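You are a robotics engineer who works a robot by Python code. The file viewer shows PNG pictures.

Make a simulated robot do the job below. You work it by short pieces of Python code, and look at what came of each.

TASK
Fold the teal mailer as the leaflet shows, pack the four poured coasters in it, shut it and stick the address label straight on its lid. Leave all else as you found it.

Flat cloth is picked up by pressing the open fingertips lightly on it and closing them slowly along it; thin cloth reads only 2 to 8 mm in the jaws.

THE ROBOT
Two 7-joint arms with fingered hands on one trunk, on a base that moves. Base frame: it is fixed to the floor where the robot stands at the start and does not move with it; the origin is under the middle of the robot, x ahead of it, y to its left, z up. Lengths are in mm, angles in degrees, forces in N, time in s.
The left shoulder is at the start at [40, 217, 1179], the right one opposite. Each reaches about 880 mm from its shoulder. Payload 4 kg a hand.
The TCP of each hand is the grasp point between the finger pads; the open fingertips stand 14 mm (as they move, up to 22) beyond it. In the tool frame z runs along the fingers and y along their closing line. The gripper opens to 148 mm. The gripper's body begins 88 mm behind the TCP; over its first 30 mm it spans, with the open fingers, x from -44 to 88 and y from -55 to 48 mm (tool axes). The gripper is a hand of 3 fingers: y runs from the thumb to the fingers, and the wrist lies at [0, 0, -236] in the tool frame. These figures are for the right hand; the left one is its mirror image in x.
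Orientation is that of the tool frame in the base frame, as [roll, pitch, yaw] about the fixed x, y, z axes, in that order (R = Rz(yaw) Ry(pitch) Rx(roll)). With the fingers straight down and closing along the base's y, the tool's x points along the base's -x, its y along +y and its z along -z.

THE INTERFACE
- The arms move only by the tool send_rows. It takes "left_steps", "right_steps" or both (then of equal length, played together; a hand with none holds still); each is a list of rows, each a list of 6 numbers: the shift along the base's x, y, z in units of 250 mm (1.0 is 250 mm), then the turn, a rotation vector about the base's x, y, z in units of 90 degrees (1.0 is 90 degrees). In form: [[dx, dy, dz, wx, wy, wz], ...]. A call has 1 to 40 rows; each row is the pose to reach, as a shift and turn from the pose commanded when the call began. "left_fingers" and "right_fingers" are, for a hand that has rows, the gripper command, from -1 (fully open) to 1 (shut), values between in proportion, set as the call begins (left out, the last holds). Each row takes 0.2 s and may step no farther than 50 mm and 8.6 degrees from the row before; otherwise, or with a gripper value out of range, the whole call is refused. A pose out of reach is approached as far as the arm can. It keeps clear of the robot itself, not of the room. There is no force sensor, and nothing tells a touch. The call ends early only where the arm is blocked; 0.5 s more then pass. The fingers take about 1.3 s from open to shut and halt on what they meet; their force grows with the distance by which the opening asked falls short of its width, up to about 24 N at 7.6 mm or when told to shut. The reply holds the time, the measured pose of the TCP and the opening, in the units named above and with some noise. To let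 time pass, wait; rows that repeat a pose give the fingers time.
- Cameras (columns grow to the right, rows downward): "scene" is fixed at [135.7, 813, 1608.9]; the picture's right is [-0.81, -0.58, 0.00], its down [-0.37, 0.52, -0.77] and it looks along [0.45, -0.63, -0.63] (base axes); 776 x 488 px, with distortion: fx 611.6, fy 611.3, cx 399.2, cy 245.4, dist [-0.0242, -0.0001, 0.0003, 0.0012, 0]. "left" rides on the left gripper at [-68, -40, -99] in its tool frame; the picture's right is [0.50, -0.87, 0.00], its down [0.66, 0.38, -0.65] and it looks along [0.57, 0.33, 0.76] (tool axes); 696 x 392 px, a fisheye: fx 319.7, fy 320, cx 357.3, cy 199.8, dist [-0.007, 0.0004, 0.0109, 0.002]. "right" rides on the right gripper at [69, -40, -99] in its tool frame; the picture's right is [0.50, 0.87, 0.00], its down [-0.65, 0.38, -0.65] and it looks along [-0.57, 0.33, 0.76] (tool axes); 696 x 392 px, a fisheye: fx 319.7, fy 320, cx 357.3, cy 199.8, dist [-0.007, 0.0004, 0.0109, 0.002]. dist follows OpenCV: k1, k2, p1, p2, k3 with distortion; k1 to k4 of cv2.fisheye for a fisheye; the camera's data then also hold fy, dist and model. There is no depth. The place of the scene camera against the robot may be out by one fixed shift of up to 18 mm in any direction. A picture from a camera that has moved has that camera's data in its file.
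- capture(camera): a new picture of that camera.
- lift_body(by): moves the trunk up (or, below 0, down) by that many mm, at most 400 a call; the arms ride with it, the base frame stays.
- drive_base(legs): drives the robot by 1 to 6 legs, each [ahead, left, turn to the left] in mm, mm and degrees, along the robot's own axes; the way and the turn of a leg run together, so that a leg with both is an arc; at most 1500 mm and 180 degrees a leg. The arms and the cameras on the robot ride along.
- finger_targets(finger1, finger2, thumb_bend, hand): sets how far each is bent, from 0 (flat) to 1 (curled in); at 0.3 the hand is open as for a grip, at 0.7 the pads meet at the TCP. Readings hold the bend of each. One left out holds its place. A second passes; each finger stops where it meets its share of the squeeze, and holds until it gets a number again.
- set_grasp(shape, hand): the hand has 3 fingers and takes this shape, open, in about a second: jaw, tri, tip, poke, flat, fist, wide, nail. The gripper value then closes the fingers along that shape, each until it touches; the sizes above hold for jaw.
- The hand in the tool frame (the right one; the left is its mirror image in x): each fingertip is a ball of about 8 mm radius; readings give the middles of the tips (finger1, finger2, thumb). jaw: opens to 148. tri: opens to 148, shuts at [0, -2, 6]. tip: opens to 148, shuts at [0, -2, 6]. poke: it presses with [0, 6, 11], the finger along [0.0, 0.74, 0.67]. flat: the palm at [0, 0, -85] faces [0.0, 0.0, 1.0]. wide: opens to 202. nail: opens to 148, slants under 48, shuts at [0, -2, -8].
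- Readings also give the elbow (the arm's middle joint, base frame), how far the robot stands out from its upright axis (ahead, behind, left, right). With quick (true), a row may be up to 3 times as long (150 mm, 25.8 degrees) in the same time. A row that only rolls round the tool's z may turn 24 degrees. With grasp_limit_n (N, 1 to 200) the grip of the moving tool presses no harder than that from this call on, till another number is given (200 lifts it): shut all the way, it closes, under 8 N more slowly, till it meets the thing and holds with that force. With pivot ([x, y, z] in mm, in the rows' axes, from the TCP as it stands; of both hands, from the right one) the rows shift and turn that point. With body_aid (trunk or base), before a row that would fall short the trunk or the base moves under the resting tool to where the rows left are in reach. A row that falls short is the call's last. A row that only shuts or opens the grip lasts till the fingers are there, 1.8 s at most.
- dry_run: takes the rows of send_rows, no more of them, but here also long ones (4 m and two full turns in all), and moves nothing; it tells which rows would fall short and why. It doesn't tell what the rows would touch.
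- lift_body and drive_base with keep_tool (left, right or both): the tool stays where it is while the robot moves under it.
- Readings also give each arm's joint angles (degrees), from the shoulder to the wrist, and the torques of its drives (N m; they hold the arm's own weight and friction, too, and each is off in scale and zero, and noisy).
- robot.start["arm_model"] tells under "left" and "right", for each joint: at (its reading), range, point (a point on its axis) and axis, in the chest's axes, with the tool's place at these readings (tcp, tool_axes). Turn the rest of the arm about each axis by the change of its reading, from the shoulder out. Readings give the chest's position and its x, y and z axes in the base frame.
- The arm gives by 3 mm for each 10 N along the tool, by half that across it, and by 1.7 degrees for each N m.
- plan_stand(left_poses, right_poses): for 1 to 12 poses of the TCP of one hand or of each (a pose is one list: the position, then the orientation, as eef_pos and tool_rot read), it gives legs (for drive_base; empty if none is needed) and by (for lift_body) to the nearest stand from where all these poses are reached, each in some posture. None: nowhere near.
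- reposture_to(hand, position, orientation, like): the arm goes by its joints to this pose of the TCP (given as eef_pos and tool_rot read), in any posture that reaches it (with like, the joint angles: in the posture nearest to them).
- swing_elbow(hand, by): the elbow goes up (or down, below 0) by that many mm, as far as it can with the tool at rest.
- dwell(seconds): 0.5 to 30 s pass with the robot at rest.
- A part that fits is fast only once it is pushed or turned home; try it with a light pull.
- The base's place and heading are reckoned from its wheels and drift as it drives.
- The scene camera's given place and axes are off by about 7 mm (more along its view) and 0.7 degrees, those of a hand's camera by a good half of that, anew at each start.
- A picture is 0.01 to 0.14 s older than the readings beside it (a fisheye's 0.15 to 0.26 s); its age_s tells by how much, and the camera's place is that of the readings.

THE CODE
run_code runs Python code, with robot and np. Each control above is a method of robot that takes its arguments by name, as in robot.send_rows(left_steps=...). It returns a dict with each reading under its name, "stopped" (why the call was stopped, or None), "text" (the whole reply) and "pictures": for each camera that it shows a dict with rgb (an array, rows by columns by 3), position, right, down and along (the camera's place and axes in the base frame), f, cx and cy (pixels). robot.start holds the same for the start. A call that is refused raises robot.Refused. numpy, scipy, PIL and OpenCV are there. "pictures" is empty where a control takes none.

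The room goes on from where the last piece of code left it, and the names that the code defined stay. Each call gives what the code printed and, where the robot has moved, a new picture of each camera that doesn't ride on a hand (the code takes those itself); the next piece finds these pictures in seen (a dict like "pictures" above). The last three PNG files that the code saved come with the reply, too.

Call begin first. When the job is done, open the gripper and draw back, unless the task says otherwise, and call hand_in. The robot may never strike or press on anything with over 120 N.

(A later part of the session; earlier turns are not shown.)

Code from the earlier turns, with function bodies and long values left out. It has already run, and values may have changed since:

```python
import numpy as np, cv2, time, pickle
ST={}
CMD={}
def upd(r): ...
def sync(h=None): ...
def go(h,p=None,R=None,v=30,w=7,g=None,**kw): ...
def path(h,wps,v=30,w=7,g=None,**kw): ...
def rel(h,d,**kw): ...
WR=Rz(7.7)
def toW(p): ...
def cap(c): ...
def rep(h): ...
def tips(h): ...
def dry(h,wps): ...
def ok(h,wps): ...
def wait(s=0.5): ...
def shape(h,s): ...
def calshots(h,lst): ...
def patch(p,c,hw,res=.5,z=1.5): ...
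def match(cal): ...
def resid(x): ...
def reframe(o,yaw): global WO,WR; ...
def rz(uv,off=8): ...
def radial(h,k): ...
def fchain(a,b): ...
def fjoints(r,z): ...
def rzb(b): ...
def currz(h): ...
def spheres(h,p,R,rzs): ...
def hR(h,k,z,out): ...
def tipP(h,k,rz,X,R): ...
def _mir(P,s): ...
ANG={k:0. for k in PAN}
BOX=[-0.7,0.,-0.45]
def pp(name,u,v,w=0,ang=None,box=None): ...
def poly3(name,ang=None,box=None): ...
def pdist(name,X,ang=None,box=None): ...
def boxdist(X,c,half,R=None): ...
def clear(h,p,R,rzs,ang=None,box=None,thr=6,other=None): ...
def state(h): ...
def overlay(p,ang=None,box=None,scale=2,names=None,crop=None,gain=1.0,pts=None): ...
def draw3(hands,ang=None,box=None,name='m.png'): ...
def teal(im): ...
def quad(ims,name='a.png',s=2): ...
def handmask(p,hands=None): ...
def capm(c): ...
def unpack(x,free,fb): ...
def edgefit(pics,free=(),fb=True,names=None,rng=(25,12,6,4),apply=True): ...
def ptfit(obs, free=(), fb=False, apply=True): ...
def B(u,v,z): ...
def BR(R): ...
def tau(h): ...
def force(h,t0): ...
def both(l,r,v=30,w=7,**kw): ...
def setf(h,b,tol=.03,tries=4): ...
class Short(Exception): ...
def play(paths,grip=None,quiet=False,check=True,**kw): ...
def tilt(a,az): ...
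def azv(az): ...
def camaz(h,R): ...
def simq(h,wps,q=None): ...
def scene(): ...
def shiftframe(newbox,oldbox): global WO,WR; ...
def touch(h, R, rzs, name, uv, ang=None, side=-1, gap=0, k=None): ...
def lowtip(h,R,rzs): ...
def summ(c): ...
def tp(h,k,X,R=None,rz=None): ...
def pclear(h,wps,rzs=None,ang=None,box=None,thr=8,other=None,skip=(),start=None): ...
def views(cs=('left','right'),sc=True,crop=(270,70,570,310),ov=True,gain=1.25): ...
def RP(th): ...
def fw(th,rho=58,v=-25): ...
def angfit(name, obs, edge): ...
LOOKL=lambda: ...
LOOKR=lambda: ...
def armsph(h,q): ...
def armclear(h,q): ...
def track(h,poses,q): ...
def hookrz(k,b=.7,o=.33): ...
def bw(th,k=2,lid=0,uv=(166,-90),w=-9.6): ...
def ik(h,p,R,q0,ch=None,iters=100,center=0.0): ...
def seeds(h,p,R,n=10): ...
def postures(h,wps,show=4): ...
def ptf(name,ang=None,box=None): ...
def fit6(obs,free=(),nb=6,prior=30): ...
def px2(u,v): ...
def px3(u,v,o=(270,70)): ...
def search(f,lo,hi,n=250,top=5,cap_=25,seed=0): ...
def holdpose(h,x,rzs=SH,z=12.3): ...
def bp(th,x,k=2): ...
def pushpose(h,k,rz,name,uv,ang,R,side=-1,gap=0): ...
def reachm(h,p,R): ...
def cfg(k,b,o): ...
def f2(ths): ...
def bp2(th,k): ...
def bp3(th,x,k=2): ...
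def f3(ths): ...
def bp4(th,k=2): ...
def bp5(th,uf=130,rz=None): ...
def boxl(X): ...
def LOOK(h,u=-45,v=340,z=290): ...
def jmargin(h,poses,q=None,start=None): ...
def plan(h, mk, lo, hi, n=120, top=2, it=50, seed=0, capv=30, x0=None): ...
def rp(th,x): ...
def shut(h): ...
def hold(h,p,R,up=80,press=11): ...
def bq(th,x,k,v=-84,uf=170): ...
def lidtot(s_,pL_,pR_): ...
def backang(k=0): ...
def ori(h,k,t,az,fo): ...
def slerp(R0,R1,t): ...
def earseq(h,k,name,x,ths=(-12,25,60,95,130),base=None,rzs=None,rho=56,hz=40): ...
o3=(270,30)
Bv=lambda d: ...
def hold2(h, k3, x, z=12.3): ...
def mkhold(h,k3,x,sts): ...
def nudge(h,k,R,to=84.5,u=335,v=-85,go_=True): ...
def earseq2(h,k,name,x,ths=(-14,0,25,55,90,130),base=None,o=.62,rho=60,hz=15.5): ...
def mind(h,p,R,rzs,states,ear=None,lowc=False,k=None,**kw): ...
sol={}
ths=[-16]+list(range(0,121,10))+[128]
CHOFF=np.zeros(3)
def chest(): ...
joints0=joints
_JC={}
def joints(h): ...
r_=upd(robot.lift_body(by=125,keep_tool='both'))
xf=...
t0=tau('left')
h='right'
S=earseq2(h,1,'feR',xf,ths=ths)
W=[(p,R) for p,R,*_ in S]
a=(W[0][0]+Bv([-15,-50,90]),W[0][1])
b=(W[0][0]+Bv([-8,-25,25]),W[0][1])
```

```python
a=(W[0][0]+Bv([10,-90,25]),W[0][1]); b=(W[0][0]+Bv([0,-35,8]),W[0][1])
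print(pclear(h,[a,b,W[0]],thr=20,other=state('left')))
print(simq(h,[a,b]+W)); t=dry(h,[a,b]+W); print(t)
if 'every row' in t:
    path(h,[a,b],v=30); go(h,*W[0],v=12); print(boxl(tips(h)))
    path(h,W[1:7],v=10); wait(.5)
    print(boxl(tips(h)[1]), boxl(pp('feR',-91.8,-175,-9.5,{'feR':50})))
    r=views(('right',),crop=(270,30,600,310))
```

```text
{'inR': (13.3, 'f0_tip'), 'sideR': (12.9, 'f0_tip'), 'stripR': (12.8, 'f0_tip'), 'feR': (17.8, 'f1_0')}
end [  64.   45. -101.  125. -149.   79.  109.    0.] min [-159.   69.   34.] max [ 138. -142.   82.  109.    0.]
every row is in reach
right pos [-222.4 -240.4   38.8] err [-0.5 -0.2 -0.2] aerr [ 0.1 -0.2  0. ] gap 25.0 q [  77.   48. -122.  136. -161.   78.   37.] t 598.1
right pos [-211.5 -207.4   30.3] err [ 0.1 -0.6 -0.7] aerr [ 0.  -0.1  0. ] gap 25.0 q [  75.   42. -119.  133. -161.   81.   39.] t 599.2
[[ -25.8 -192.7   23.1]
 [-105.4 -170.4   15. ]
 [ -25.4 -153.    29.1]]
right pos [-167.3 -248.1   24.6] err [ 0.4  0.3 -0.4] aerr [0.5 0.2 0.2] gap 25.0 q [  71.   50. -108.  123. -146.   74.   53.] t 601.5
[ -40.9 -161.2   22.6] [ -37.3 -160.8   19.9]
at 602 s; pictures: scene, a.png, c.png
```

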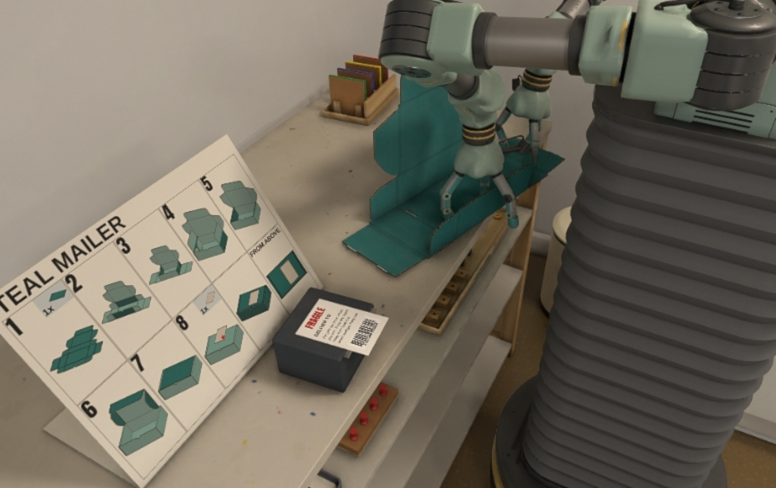

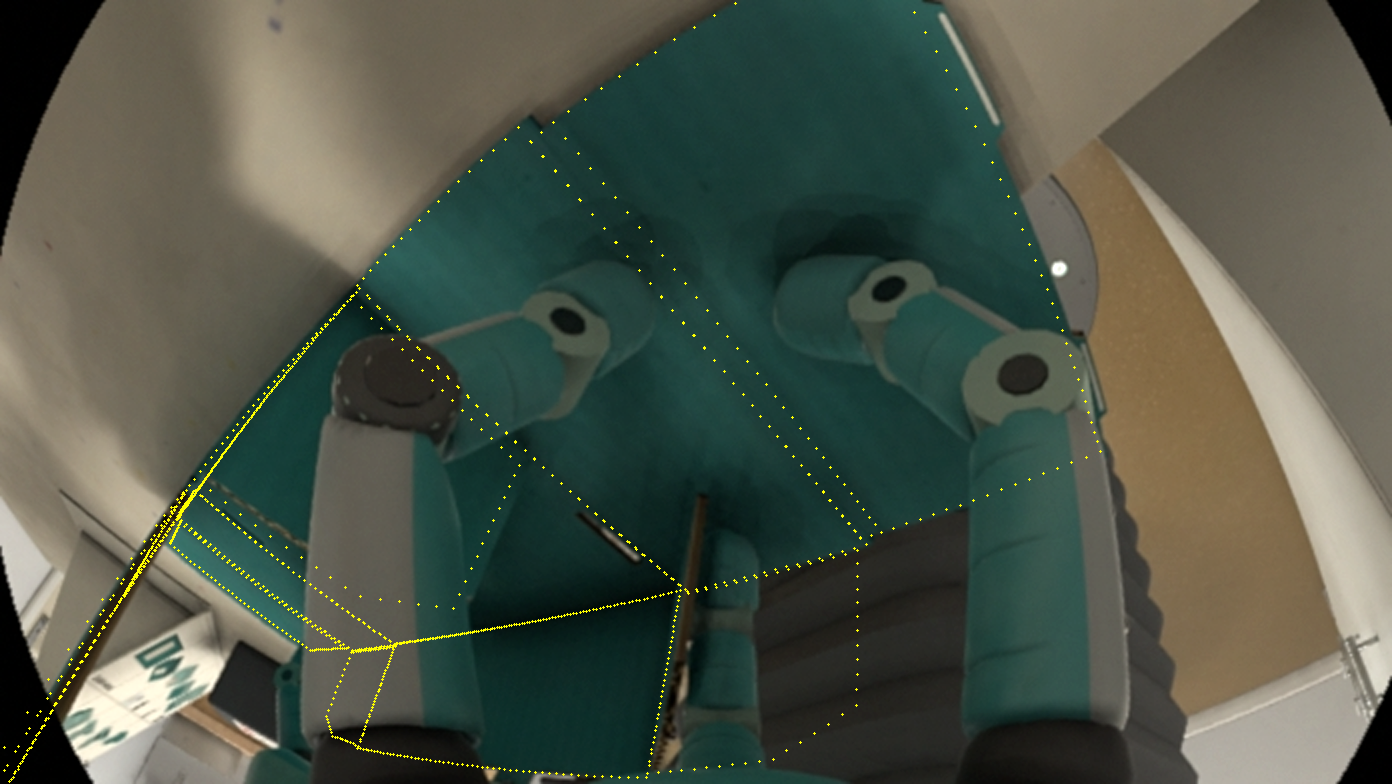

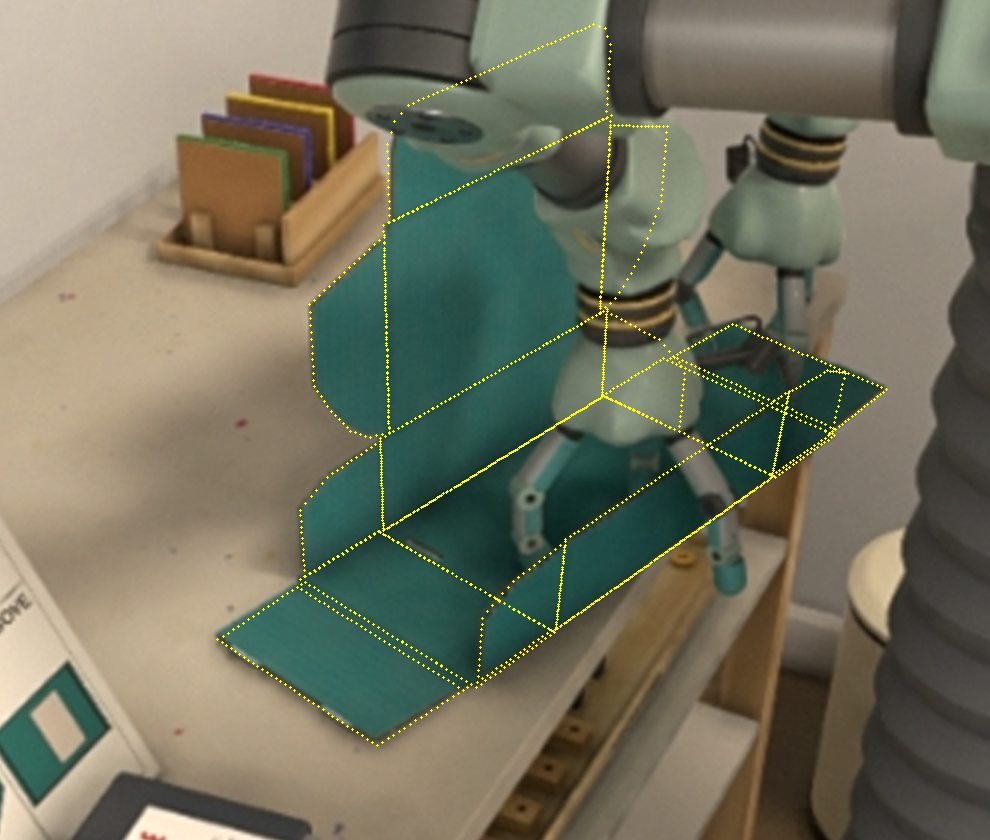

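```python
path(h,W[7:],v=10); wait(.5)
print(boxl(tips(h)[1]), boxl(pp('feR',-103.8,-175,-9.5,{'feR':128})))
ANG['feR']=128
r1=capm('right'); overlay(r1,gain=1.4).save('b.png')
path(h,W[-2:7:-1],v=15); go(h,CMD[h][0]+Bv([0,-50,60]),None); wait(.5)
ANG['feR']=88
r=views(('right',),crop=(270,30,600,310))
```

```text
right pos [-191.2 -189.9   24.9] err [-0.4  0.8 -0.1] aerr [ 0.1 -0.5  0.1] gap 25.0 q [  59.   46.  -95.  126. -152.   84.  105.] t 604.9
[-19.5 -83.4  31.8] [-24.7 -85.5  32.5]
right pos [-163.9 -243.9   27.4] err [-0.2  0.5  1.6] aerr [0.3 0.1 0.1] gap 25.0 q [  70.   50. -105.  122. -144.   75.   64.] t 607.3
right pos [-179.  -292.1   86.1] err [-0.7  0.1  0.3] aerr [ 0.3  0.1 -0. ] gap 25.0 q [  76.   61. -104.  130. -138.   78.   57.] t 608.5
at 609 s; pictures: scene, b.png, a.png, c.png
```

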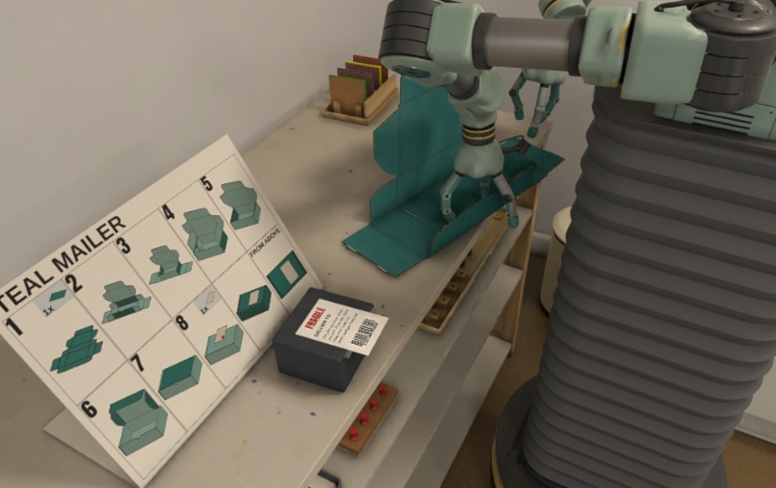

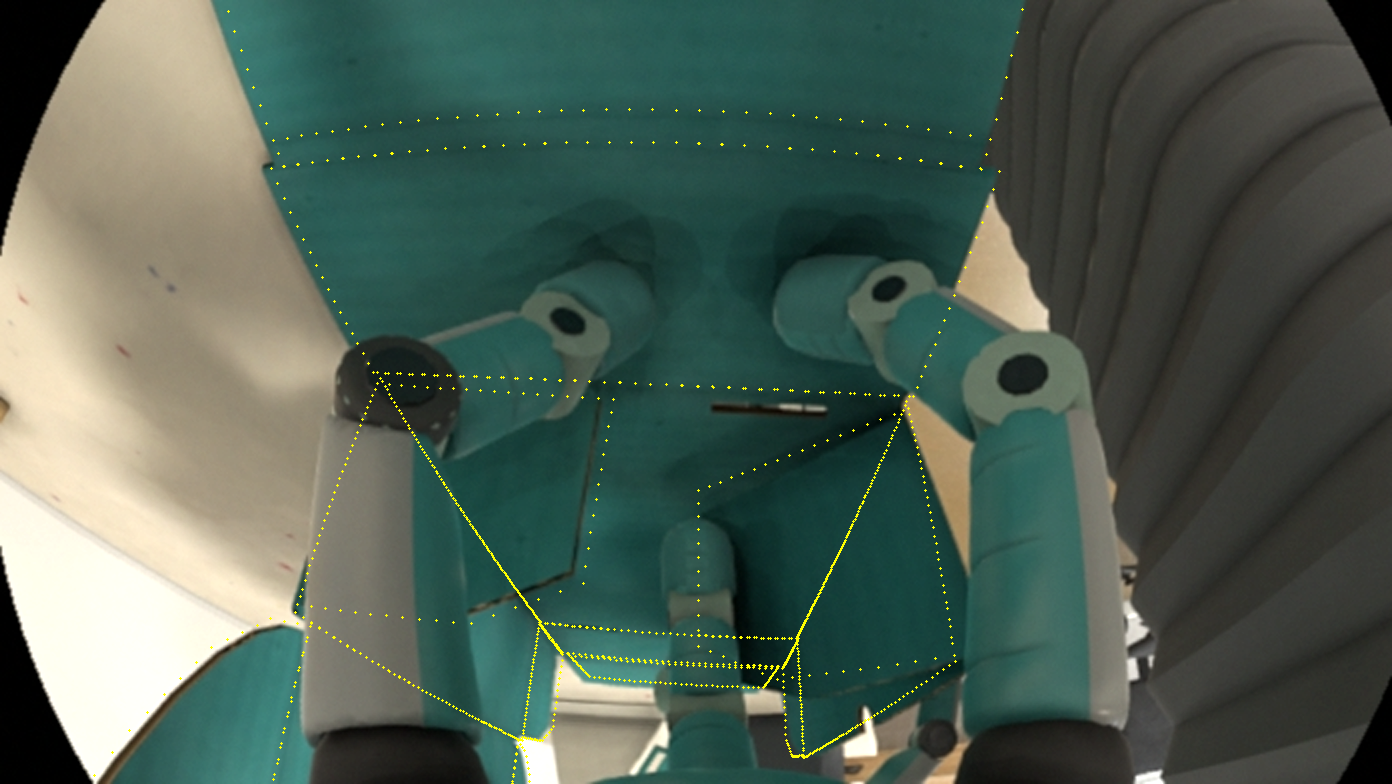

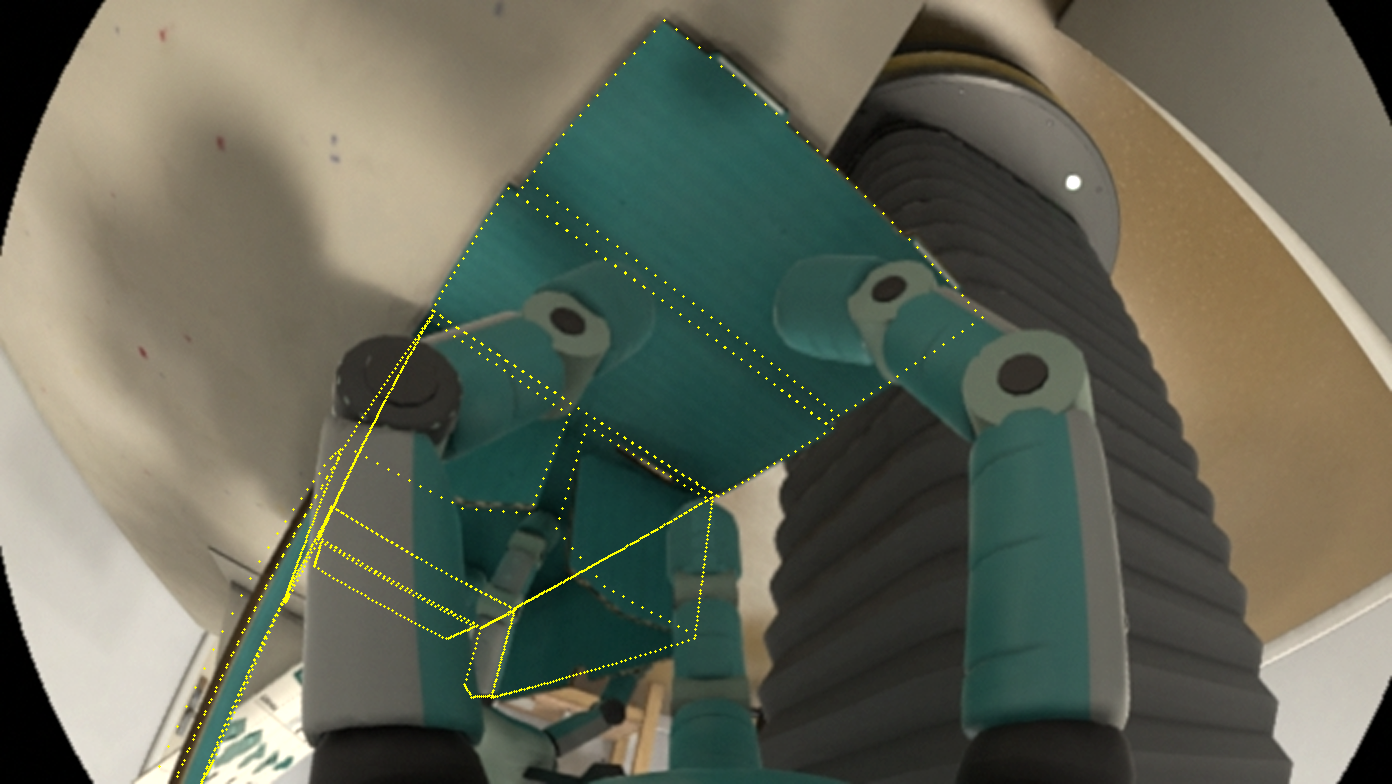

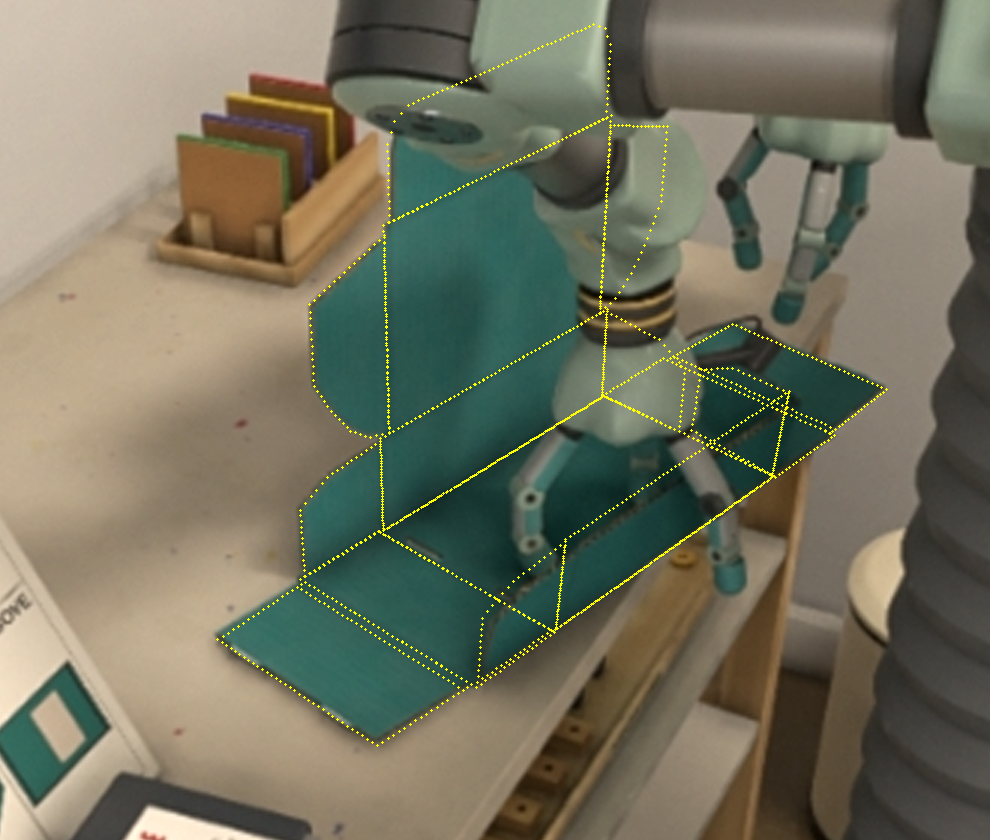

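```python
obs=[(r['right'],px2(580,455),'feR',(-78.5,-187.5)),(r['right'],px2(571,569),'feR',(-130,-187.5)),(r['right'],px2(535,506),'beR',(131,-187.5)),(r['right'],px2(570,411),'beR',(78.5,-187.5)),(r['right'],px2(663,19),'inR',(70.5,-268)),(r['right'],px2(511,183),'sideR',(77.5,-190)),(r['scene'],px3(217,637,o3),'inL',(70.5,268)),(r['scene'],px3(377,744,o3),'inL',(-70.5,268)),(r['scene'],px3(488,628,o3),'feL',(-130,187.5))]
a_,b_=fit6(obs,('front','feR','beR'),nb=3)
BOX[:]=b_; ANG.update(a_)
sts=[dict(front=92,beL=130,feL=130),dict(front=80)]
for k3 in range(3):
    print(k3); x=plan('right',lambda x:mkhold('right',k3,x,sts),[-35,-30,90,0,.35,.25],[25,10,270,30,.47,.65],n=120,top=2,it=40); print(x.round(2))
```

```text
box [-123.8  -53.2  -17.2] {'front': 76.1, 'feR': 89.6, 'beR': 88.1} res [-0.4 -0.9  0.1  0.4 -1.1  1.4  1.3 -0.8  1.1 -0.3 -1.6  1.5 -0.1  0.4 -0.5  0.   1.9 -0.7]
0
(17.6, 'back:f1_1') [9.0, -12.0, 144.0, 4.0, 0.0, 1.0]
(16.0, 'back:f2_1') [-1.0, -3.0, 238.0, 5.0, 0.0, 0.0]
[  9.1 -12.3 144.2   3.8   0.5   0.7]
1
(16.5, 'back:f0_1') [-5.0, -17.0, 238.0, 11.0, 0.0, 0.0]
(16.3, 'back:f2_1') [-4.0, -24.0, 123.0, 11.0, 0.0, 1.0]
[ -4.9 -16.8 237.9  11.1   0.5   0.5]
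2
(18.0, 'back:f0_1') [6.0, -11.0, 138.0, 2.0, 0.0, 1.0]
(13.6, 'joint') [-5.0, -16.0, 249.0, 13.0, 0.0, 1.0]
[  5.8 -11.1 137.9   2.2   0.5   0.7]
at 609 s; pictures: none, as the robot has not moved
```

```python
p0,R0=CMD['left']
print(pclear('left',[(p0+[0,0,120],R0)],thr=20))
go('left',p0+[0,0,30],v=8); sync('left'); go('left',CMD['left'][0]+[0,0,90],v=20)
for k3,x in ((0,[9,-12,144,4,.47,.65]),(2,[6,-11,138,3,.47,.65]),(1,[-5,-17,238,11,.47,.5]),(1,[-4,-24,123,11,.47,.65]),(0,[-1,-15,238,5,.47,.5]),(1,[0,-15,90,12,.47,.65])):
    p,R,rz=hold2('right',k3,x); print(k3,x,camaz('right',R),summ(clear('right',p,R,rz,thr=25)),simq('right',[(p+[0,0,120],R),(p,R)]))
```

```text
{'floor': (1.8, 'f1_tip'), 'front': (8.6, 'f2_0'), 'table': (5.1, 'f1_tip')}
left pos [-174.2  -11.2   36.9] err [-0.4 -1.  -2.5] aerr [ 0.1  0.3 -0.1] gap 104.1 q [  91.    9. -127.  105.  107.  -65.   95.] t 610.3
left pos [-174.7  -10.1  128.8] err [-0.5  1.1  1.9] aerr [-0.  -0.1  0. ] gap 104.1 q [ 102.   11. -124.  112.  118.  -68.   95.] t 611.9
0 [9, -12, 144, 4, 0.47, 0.65] -173 {'floor': (1.0, 'f1_tip'), 'back': (17.7, 'f1_1'), 'lid': (20.3, 'f1_1'), 'tuck': (23.2, 'wrist'), 'table': (4.3, 'f1_tip')} end [  58.   15.  -84.   97. -153.  107.  158.    0.] min [-153.   84.   72.] max [ 130. -140.  119.  160.    0.]
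2 [6, -11, 138, 3, 0.47, 0.65] 61 {'floor': (1.0, 'f0_tip'), 'back': (17.6, 'f0_1'), 'lid': (20.1, 'f0_1'), 'table': (4.3, 'f0_tip')} end [  83.    9. -120.   97. -119.   67.  -47.    0.] min [-137.   67.  -49.] max [ 129. -110.   79.   49.    0.]
1 [-5, -17, 238, 11, 0.47, 0.5] 41 {'floor': (1.0, 'f0_tip'), 'back': (17.0, 'f0_1'), 'lid': (17.2, 'cam'), 'tuck': (19.2, 'wrist'), 'feR': (23.6, 'f1_1'), 'table': (4.3, 'f0_tip')} end [  83.    9. -120.   95. -115.   80.  -37.    0.] min [-135.   80.  -39.] max [ 128. -107.   88.   48.    0.]
1 [-4, -24, 123, 11, 0.47, 0.65] -74 {'floor': (1.0, 'f0_tip'), 'back': (16.3, 'f2_1'), 'lid': (14.8, 'cam'), 'tuck': (17.9, 'wrist'), 'beR': (24.4, 'cam'), 'dustR': (17.7, 'cam'), 'table': (4.3, 'f0_tip')} end [  68.   21.  -98.  102. -133.   82.   74.    0.] min [-137.   82.   61.] max [ 129. -125.   92.   76.    0.]
0 [-1, -15, 238, 5, 0.47, 0.5] -79 {'floor': (1.0, 'f1_tip'), 'back': (15.8, 'f2_1'), 'lid': (18.6, 'f2_1'), 'feR': (21.1, 'f0_1'), 'dustR': (23.9, 'cam'), 'table': (4.3, 'f1_tip')} end [  71.   16. -103.  100. -137.   95.   78.    0.] min [-139.   85.   63.] max [ 129. -128.  105.   78.    0.]
1 [0, -15, 90, 12, 0.47, 0.65] -107 {'floor': (1.0, 'f0_tip'), 'front': (20.9, 'f0_2'), 'back': (12.2, 'f2_1'), 'lid': (15.8, 'f2_0'), 'feR': (23.8, 'cam'), 'table': (4.3, 'f0_tip')} end [  63.   21.  -93.  103. -145.   86.  106.    0.] min [-145.   82.   66.] max [ 129. -137.   97.  107.    0.]
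at 612 s; pictures: scene
```

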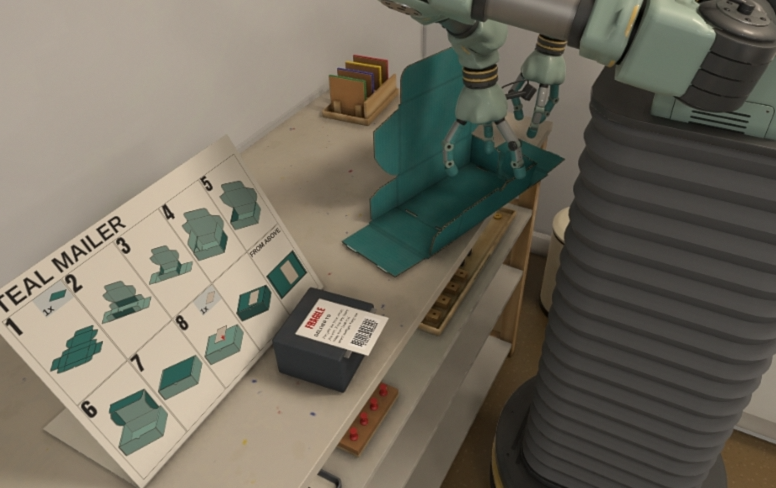

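```python
pl=B(-30,230,150); print(pclear('left',[(pl,None)],thr=25),dry('left',[(pl,None)]))
go('left',pl,None)
pH,RH,rzH=hold2('right',0,[-1,-15,238,5,.47,.5])
a=(np.r_[CMD['right'][0][:2],125],RH); b=(pH+Bv([-15,0,110]),RH)
print(pclear('right',[a,b,(pH,RH)],rzH,thr=25))
print(dry('right',[a,b,(pH,RH)]))
```

```text
{} every row is in reach
left pos [-84.3 177.5 150.2] err [0.1 2.1 0.2] aerr [-0.2  0.1 -0.2] gap 104.1 q [ 105.   36. -126.  103.  125.  -79.   64.] t 613.8
{'dustR': (0.6, 'f2_1'), 'lid': (14.8, 'f2_1'), 'feR': (21.1, 'f0_1'), 'back': (15.8, 'f2_1'), 'floor': (1.0, 'f2_tip'), 'table': (4.3, 'f1_tip')}
every row is in reach
at 614 s; pictures: scene
```

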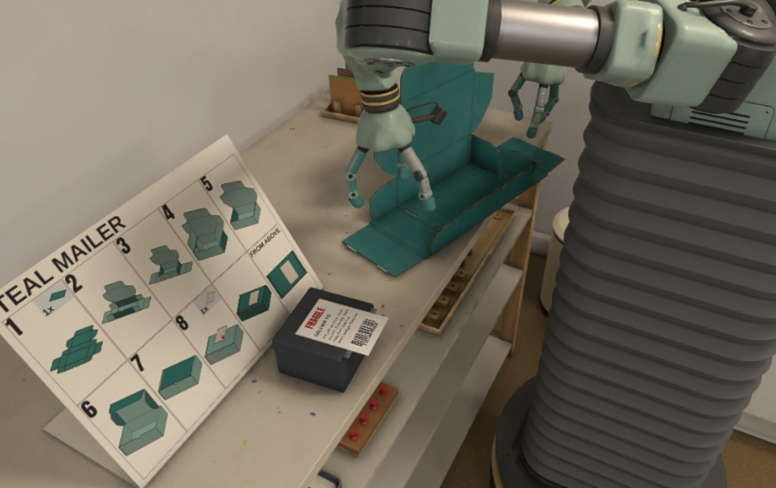

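```python
a=(B(-25,-230,120),RH); b=(pH+Bv([-12,0,105]),RH)
print(boxl(CMD['right'][0]),pclear('right',[a,b,(pH,RH)],rzH,thr=25))
t=dry('right',[a,b,(pH,RH)]); print(t)
if 'every row' in t:
    path('right',[a,b]); 
    r_=upd(robot.lift_body(by=-125,keep_tool='both')); print(r_['stopped'],chest()[0]); sync()
    setf('right',(.5,.47,.47))
    go('right',pH+[0,0,7],RH,v=15); t0=tau('right'); print(boxl(tips('right')))
    go('right',pH+[0,0,-7],RH,v=4); wait(.5); print(force('right',t0),boxl(tips('right')),np.array(currz('right')).ravel())
    r=views(('left','right'),crop=(270,30,600,310))
```

```text
[  18.7 -244.5   85.8] {'lid': (17.3, 'f2_1'), 'feR': (21.1, 'f0_1'), 'back': (15.8, 'f2_1'), 'floor': (1.0, 'f2_tip'), 'table': (4.3, 'f1_tip'), 'dustR': (23.9, 'cam')}
every row is in reach
right pos [-158.2  -78.7  126.5] err [1.2 1.1 1. ] aerr [-0.2 -0.  -0.1] gap 25.0 q [  82.   18.  -98.  112. -131.  104.   81.] t 617.1
None [-539.2  -40.3  330.6]
right fingers [44.9  6.1 50.4  6.1 51.7  5.8]
right pos [-147.7  -85.5   26.5] err [ 0.1 -2.2 -1. ] aerr [-0.1  0.  -0. ] gap 67.5 q [  85.   18.  -97.  111. -127.  105.   79.] t 622.7
[[-37.2 -76.4  24.4]
 [-37.5   5.8  18.2]
 [ 38.1 -40.4  18.5]]
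right pos [-146.5  -83.6   21.2] err [ 1.4 -0.3  7.7] aerr [ 1.3 -0.3 -0.1] gap 67.4 q [  84.   19.  -97.  111. -128.  104.   79.] t 624.0
[-0.5 -0.4 14.8] [[-36.2 -74.7  16.4]
 [-36.9   7.   13.1]
 [ 37.  -38.5  13.1]] [44.9  6.1 50.   5.2 49.6  4.7]
at 625 s; pictures: scene, a.png, b.png, c.png
```

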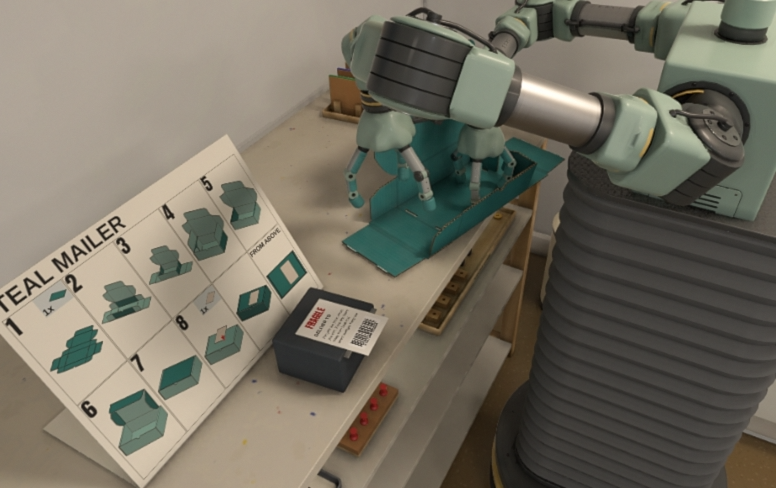

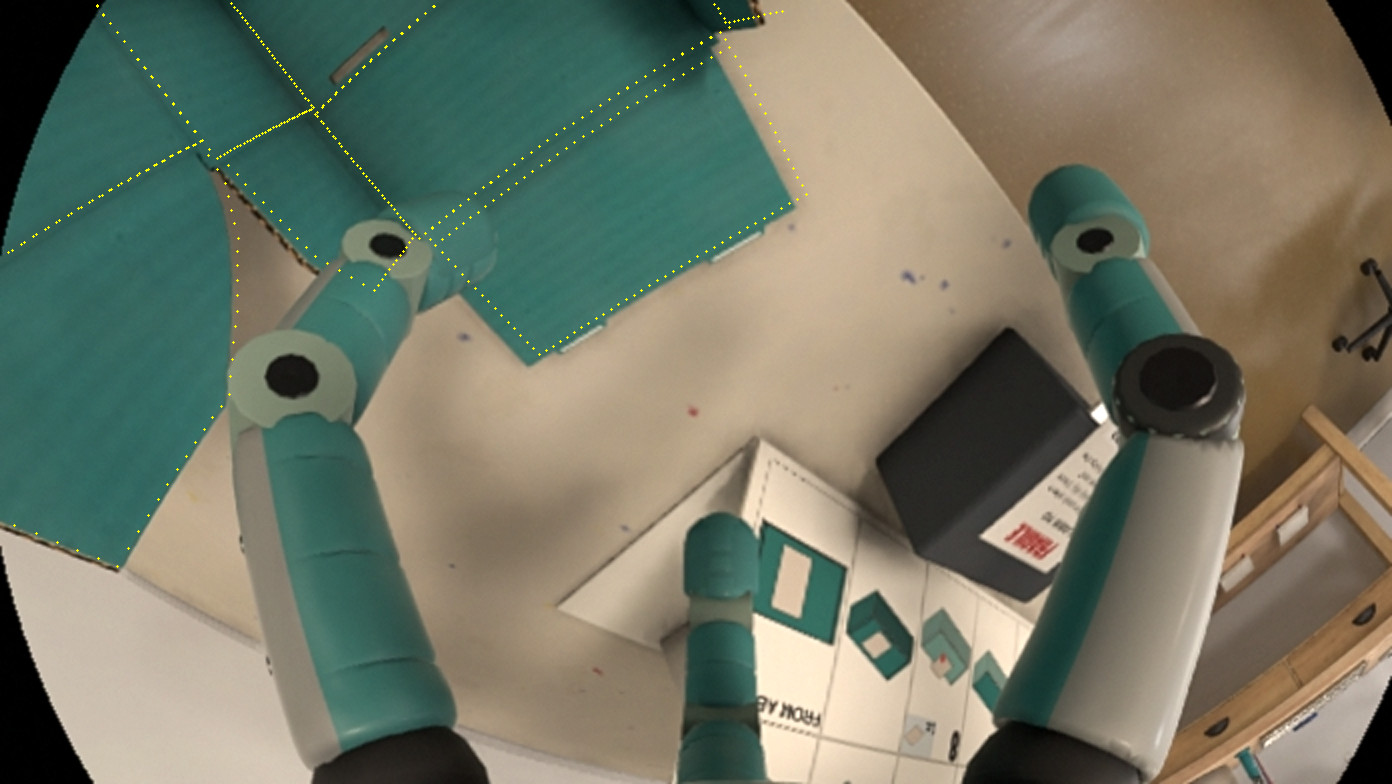

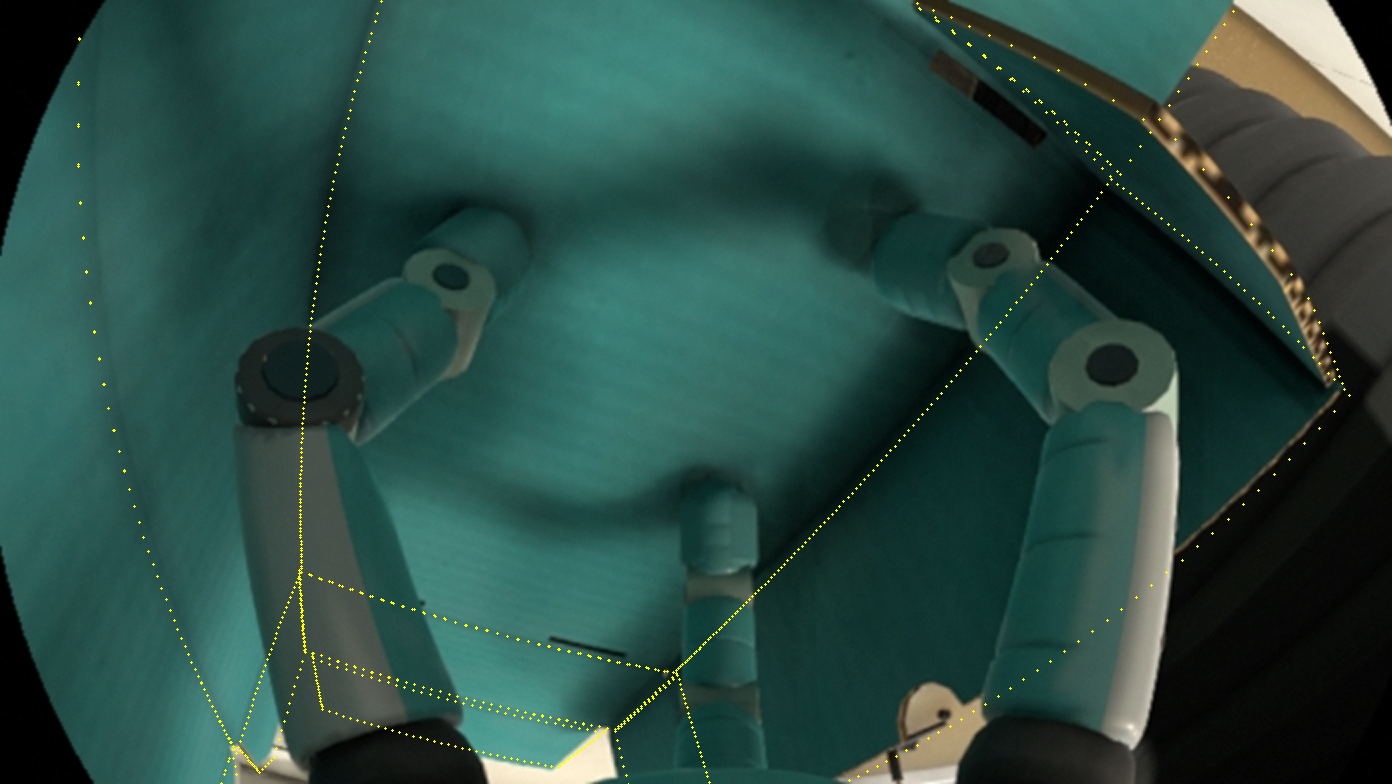

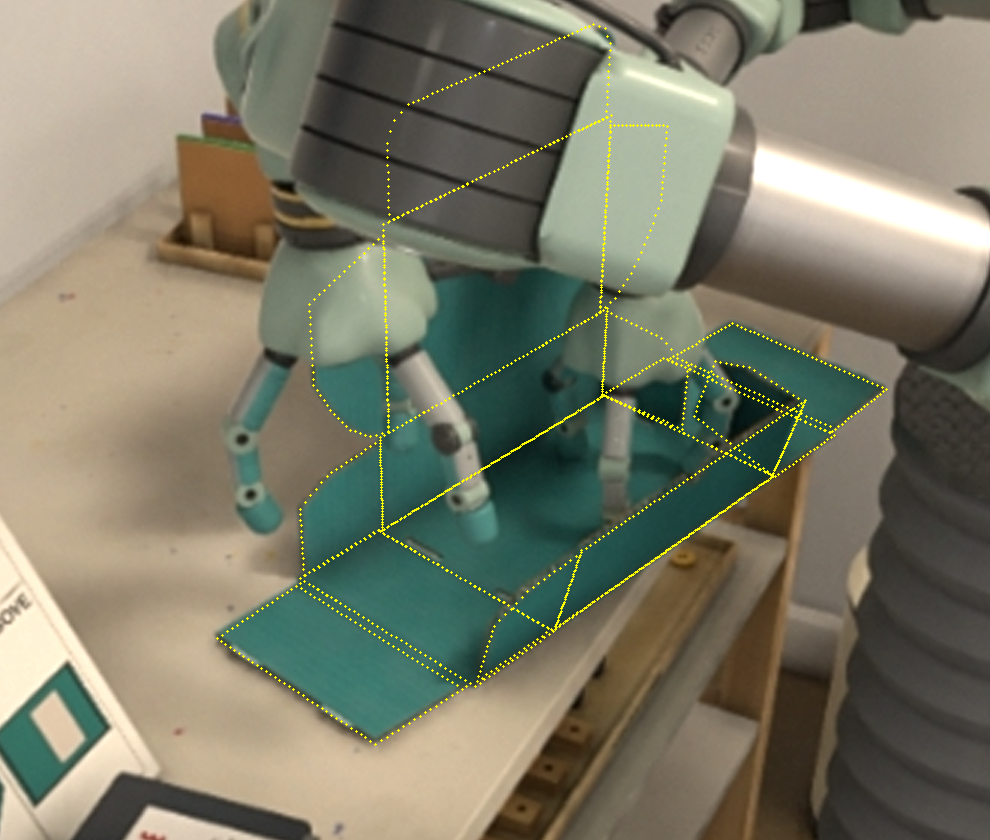

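```python
rel('right',[0,0,-2],v=3)
obs=[(r['left'],px2(529,366),'inL',(70.5,268)),(r['left'],px2(794,207),'inL',(-70.5,268)),(r['left'],px2(120,571),'dustL',(214,170)),(r['left'],px2(197,150),'back',(150,107)),(r['left'],px2(335,82),'floor',(55,111.5)),(r['left'],px2(385,30),'floor',(25,111.5))]
a_,b_=fit6(obs[:4],('back',),nb=3)
ANG['front']=79
t0_=time.time()
for k in (1,0,2):
    print('k',k)
    sol['bL',k]=plan('left',lambda x:earseq2('left',k,'beL',x),[0,-180,-200,0,-180,-140,.15],[25,180,-90,25,180,-60,.45],n=100,top=2,it=50,capv=14,x0=[11,-62,-163,13,55,-70,.28]); print(sol['bL',k][6].round(2))
    sol['fL',k]=plan('left',lambda x:earseq2('left',k,'feL',x,base={'beL':88}),[0,-130,-200,0,-180,-170,.15],[25,90,-20,25,180,-50,.45],n=100,top=2,it=50,capv=14,x0=[11,60,-71,9,-156,-101,.31]); print(sol['fL',k][6].round(2))
print(time.time()-t0_)
```

```text
right pos [-147.7  -82.6   20.7] err [0.2 0.7 9.2] aerr [ 1.1 -1.  -0.2] gap 67.1 q [  84.   19.  -97.  112. -128.  104.   79.] t 625.4
box [-131.1  -50.1  -20.2] {'back': 70.0} res [ -1.9  -5.1   1.9   0.8  21.1 -65.9 -14.2  10.2]
k 1
(14.0, 'cap') [0.0, -38.0, -113.0, 2.0, 180.0, -61.0, 0.0]
(14.0, 'cap') [3.0, 87.0, -114.0, 19.0, 34.0, -94.0, 0.0]
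0.26
(9.4, 'joint') [18.0, 23.0, -88.0, 11.0, -29.0, -72.0, 0.0]
(8.7, 'feL:f1_2') [15.0, 61.0, -71.0, 9.0, -137.0, -102.0, 0.0]
0.29
k 0
(14.0, 'cap') [11.0, -62.0, -163.0, 13.0, 55.0, -70.0, 0.0]
(14.0, 'cap') [9.0, 7.0, -136.0, 10.0, 37.0, -87.0, 0.0]
0.28
(9.4, 'joint') [18.0, 23.0, -88.0, 11.0, -29.0, -72.0, 0.0]
(8.7, 'feL:f0_2') [15.0, 61.0, -71.0, 9.0, -137.0, -102.0, 0.0]
0.29
k 2
(-2.7, 'dustL:cam') [12.0, 29.0, -138.0, 4.0, -141.0, -84.0, 0.0]
(-10.5, 'dustL:palm') [2.0, 29.0, -94.0, 4.0, 124.0, -97.0, 0.0]
0.19
(-8.8, 'feL:f2_1') [12.0, 12.0, -94.0, 16.0, -33.0, -95.0, 0.0]
(-10.3, 'ik') [16.0, 42.0, -78.0, 5.0, -156.0, -89.0, 0.0]
0.3
37.19680333137512
at 625 s; pictures: scene
```

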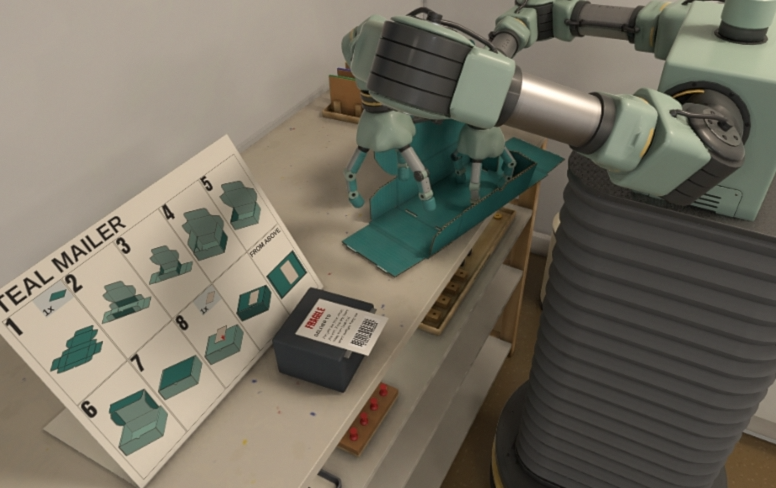

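```python
h='left'; xb=sol['bL',1]
S=earseq2(h,1,'beL',xb,ths=ths); W=[(p,R) for p,R,*_ in S]
print(boxl(W[0][0]), np.degrees((W[0][1]*CMD[h][1].inv()).magnitude()))
rz_=cfg(1,xb[6],.62)
a=(B(-10,265,110),W[0][1]); b=(W[0][0]+Bv([-90,15,70]),W[0][1]); c=(W[0][0]+Bv([0,25,25]),W[0][1])
print(pclear(h,[a],thr=30,other=state('right')), pclear(h,[b,c,W[0]],rz_,thr=30,other=state('right'),start=a))
print(simq(h,[a,b,c]+W)); t=dry(h,[a,b,c]+W); print(t)
if 'every row' in t:
    go(h,*a); setf(h,(.62,xb[6],.62)); wait(.5); r=views(('left',),sc=False)
```

```text
[136.2 249.5  21.3] 173.2290720770621
{} {'leaflet': (23.2, 'cam'), 'beL': (-2.4, 'f1_tip'), 'table': (7.3, 'f0_tip'), 'sideL': (20.5, 'f1_tip'), 'stripL': (29.2, 'f1_tip')}
end [  84.   35.  -93.  108.  118. -105.  -32.    0.] min [ 111. -118. -120.] max [108. 142. -94.  55.   0.]
every row is in reach
left pos [-54.5 202.5 110.3] err [ 0.4 -0.4  0.3] aerr [0.  0.2 0.2] gap 104.1 q [  87.   47.  -83.  105.  129. -117.  -93.] t 631.0
left fingers [23.   5.1 86.9  4.2 23.1  5.4]
at 634 s; pictures: scene, a.png
```

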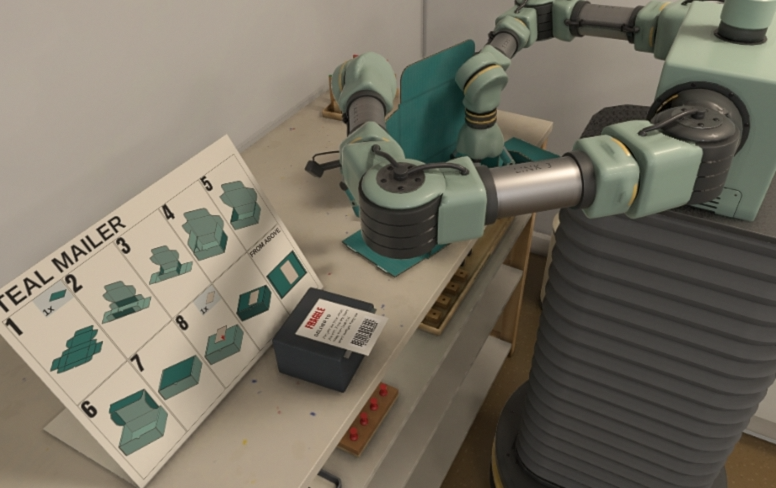

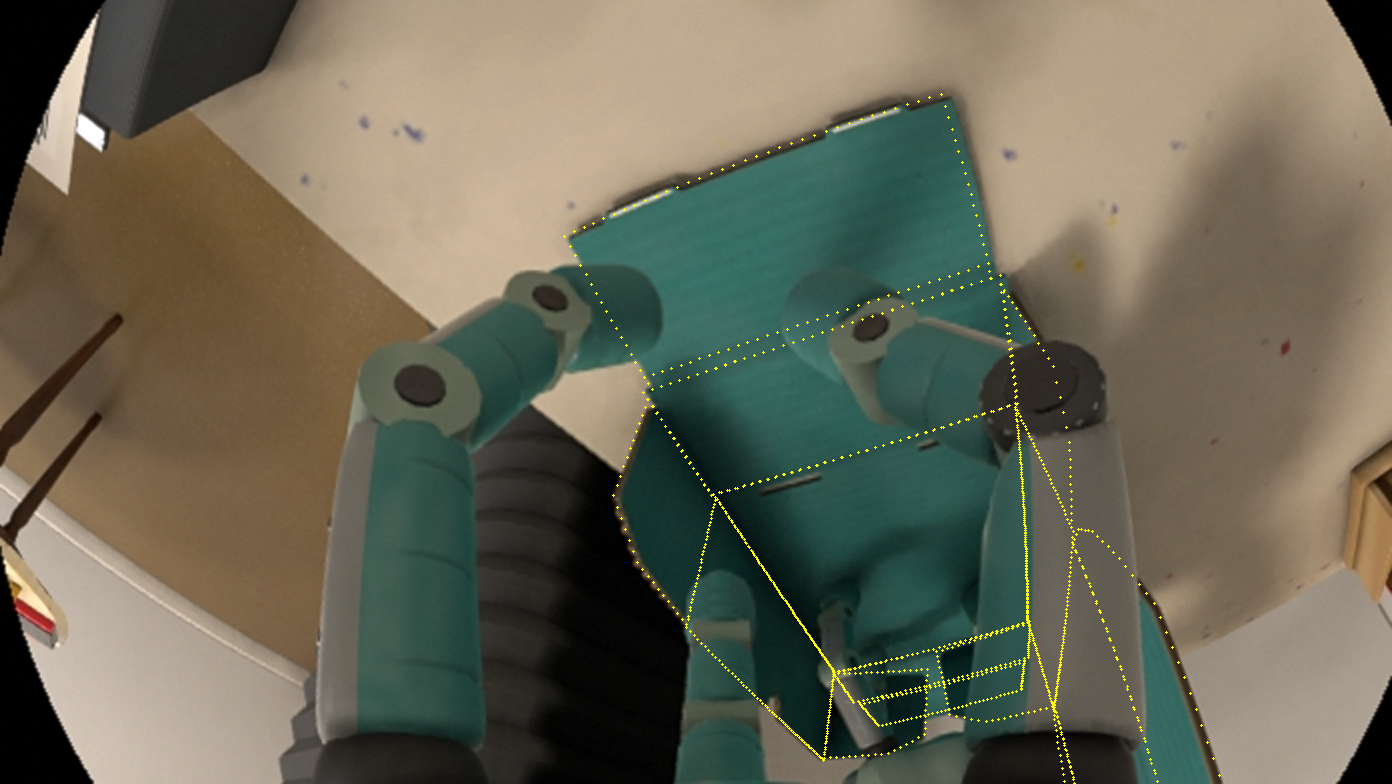

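```python
BOX[0]+=.7; BOX[2]-=.15
S=earseq2(h,1,'beL',xb,ths=ths); W=[(p,R) for p,R,*_ in S]
b=(W[0][0]+Bv([-70,36,45]),W[0][1]); c=(W[0][0]+Bv([0,32,15]),W[0][1])
cl=pclear(h,[b,c,W[0]],thr=25,other=state('right')); print(cl)
if min(v[0] for v in cl.values())>6:
    path(h,[b,c],v=25); go(h,*W[0],v=10); print(boxl(tips(h)))
    path(h,W[1:7],v=10); wait(.5)
    print(boxl(tips(h)[1]), boxl(pp('beL',91.8,175,-9.5,{'beL':50}))); ANG['beL']=50
    r=views(('left','right'),crop=(270,30,600,310))
```

```text
{'leaflet': (4.1, 'cam'), 'beL': (7.8, 'f1_tip'), 'table': (8.2, 'f2_tip'), 'sideL': (20.4, 'f1_tip')}
at 634 s; pictures: none, as the robot has not moved
```

```python
b=(W[0][0]+Bv([-70,18,78]),W[0][1]); c=(W[0][0]+Bv([-3,14,70]),W[0][1])
cl=pclear(h,[b,c,W[0]],thr=25,other=state('right')); print(cl)
if min(v[0] for v in cl.values())>6:
    path(h,[b,c],v=25); go(h,*W[0],v=12); print(boxl(tips(h)))
    path(h,W[1:7],v=10); wait(.5)
    print(boxl(tips(h)[1]), boxl(pp('beL',91.8,175,-9.5,{'beL':50}))); ANG['beL']=50
    r=views(('left','right'),crop=(270,30,600,310))
```

```text
{'beL': (14.6, 'f1_tip'), 'table': (8.2, 'f0_tip'), 'sideL': (20.4, 'f1_tip')}
left pos [ 83.2 156.2  91.1] err [ 0.5 -2.3 -0.2] aerr [-0.   0.3  0.3] gap 24.7 q [  85.   25.  -78.   62.  122. -118. -113.] t 635.5
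left pos [ 84.4 141.8  20.2] err [ 3.  -2.5 -1.1] aerr [-0.1  0.2  0.3] gap 24.7 q [  78.   22.  -77.   60.  112. -111. -118.] t 637.3
[[125.7 266.2  15.1]
 [105.5 168.1  16.3]
 [162.8 250.5  14.7]]
left pos [ -8.5 168.1  20.5] err [ 1.5 -2.3 -1.7] aerr [-0.5 -0.1  0.1] gap 24.7 q [  78.   38.  -84.   91.  116. -109.  -82.] t 640.2
[ 45.9 164.   13.3] [ 36.6 160.8  18.1]
at 641 s; pictures: scene, a.png, b.png, c.png
```

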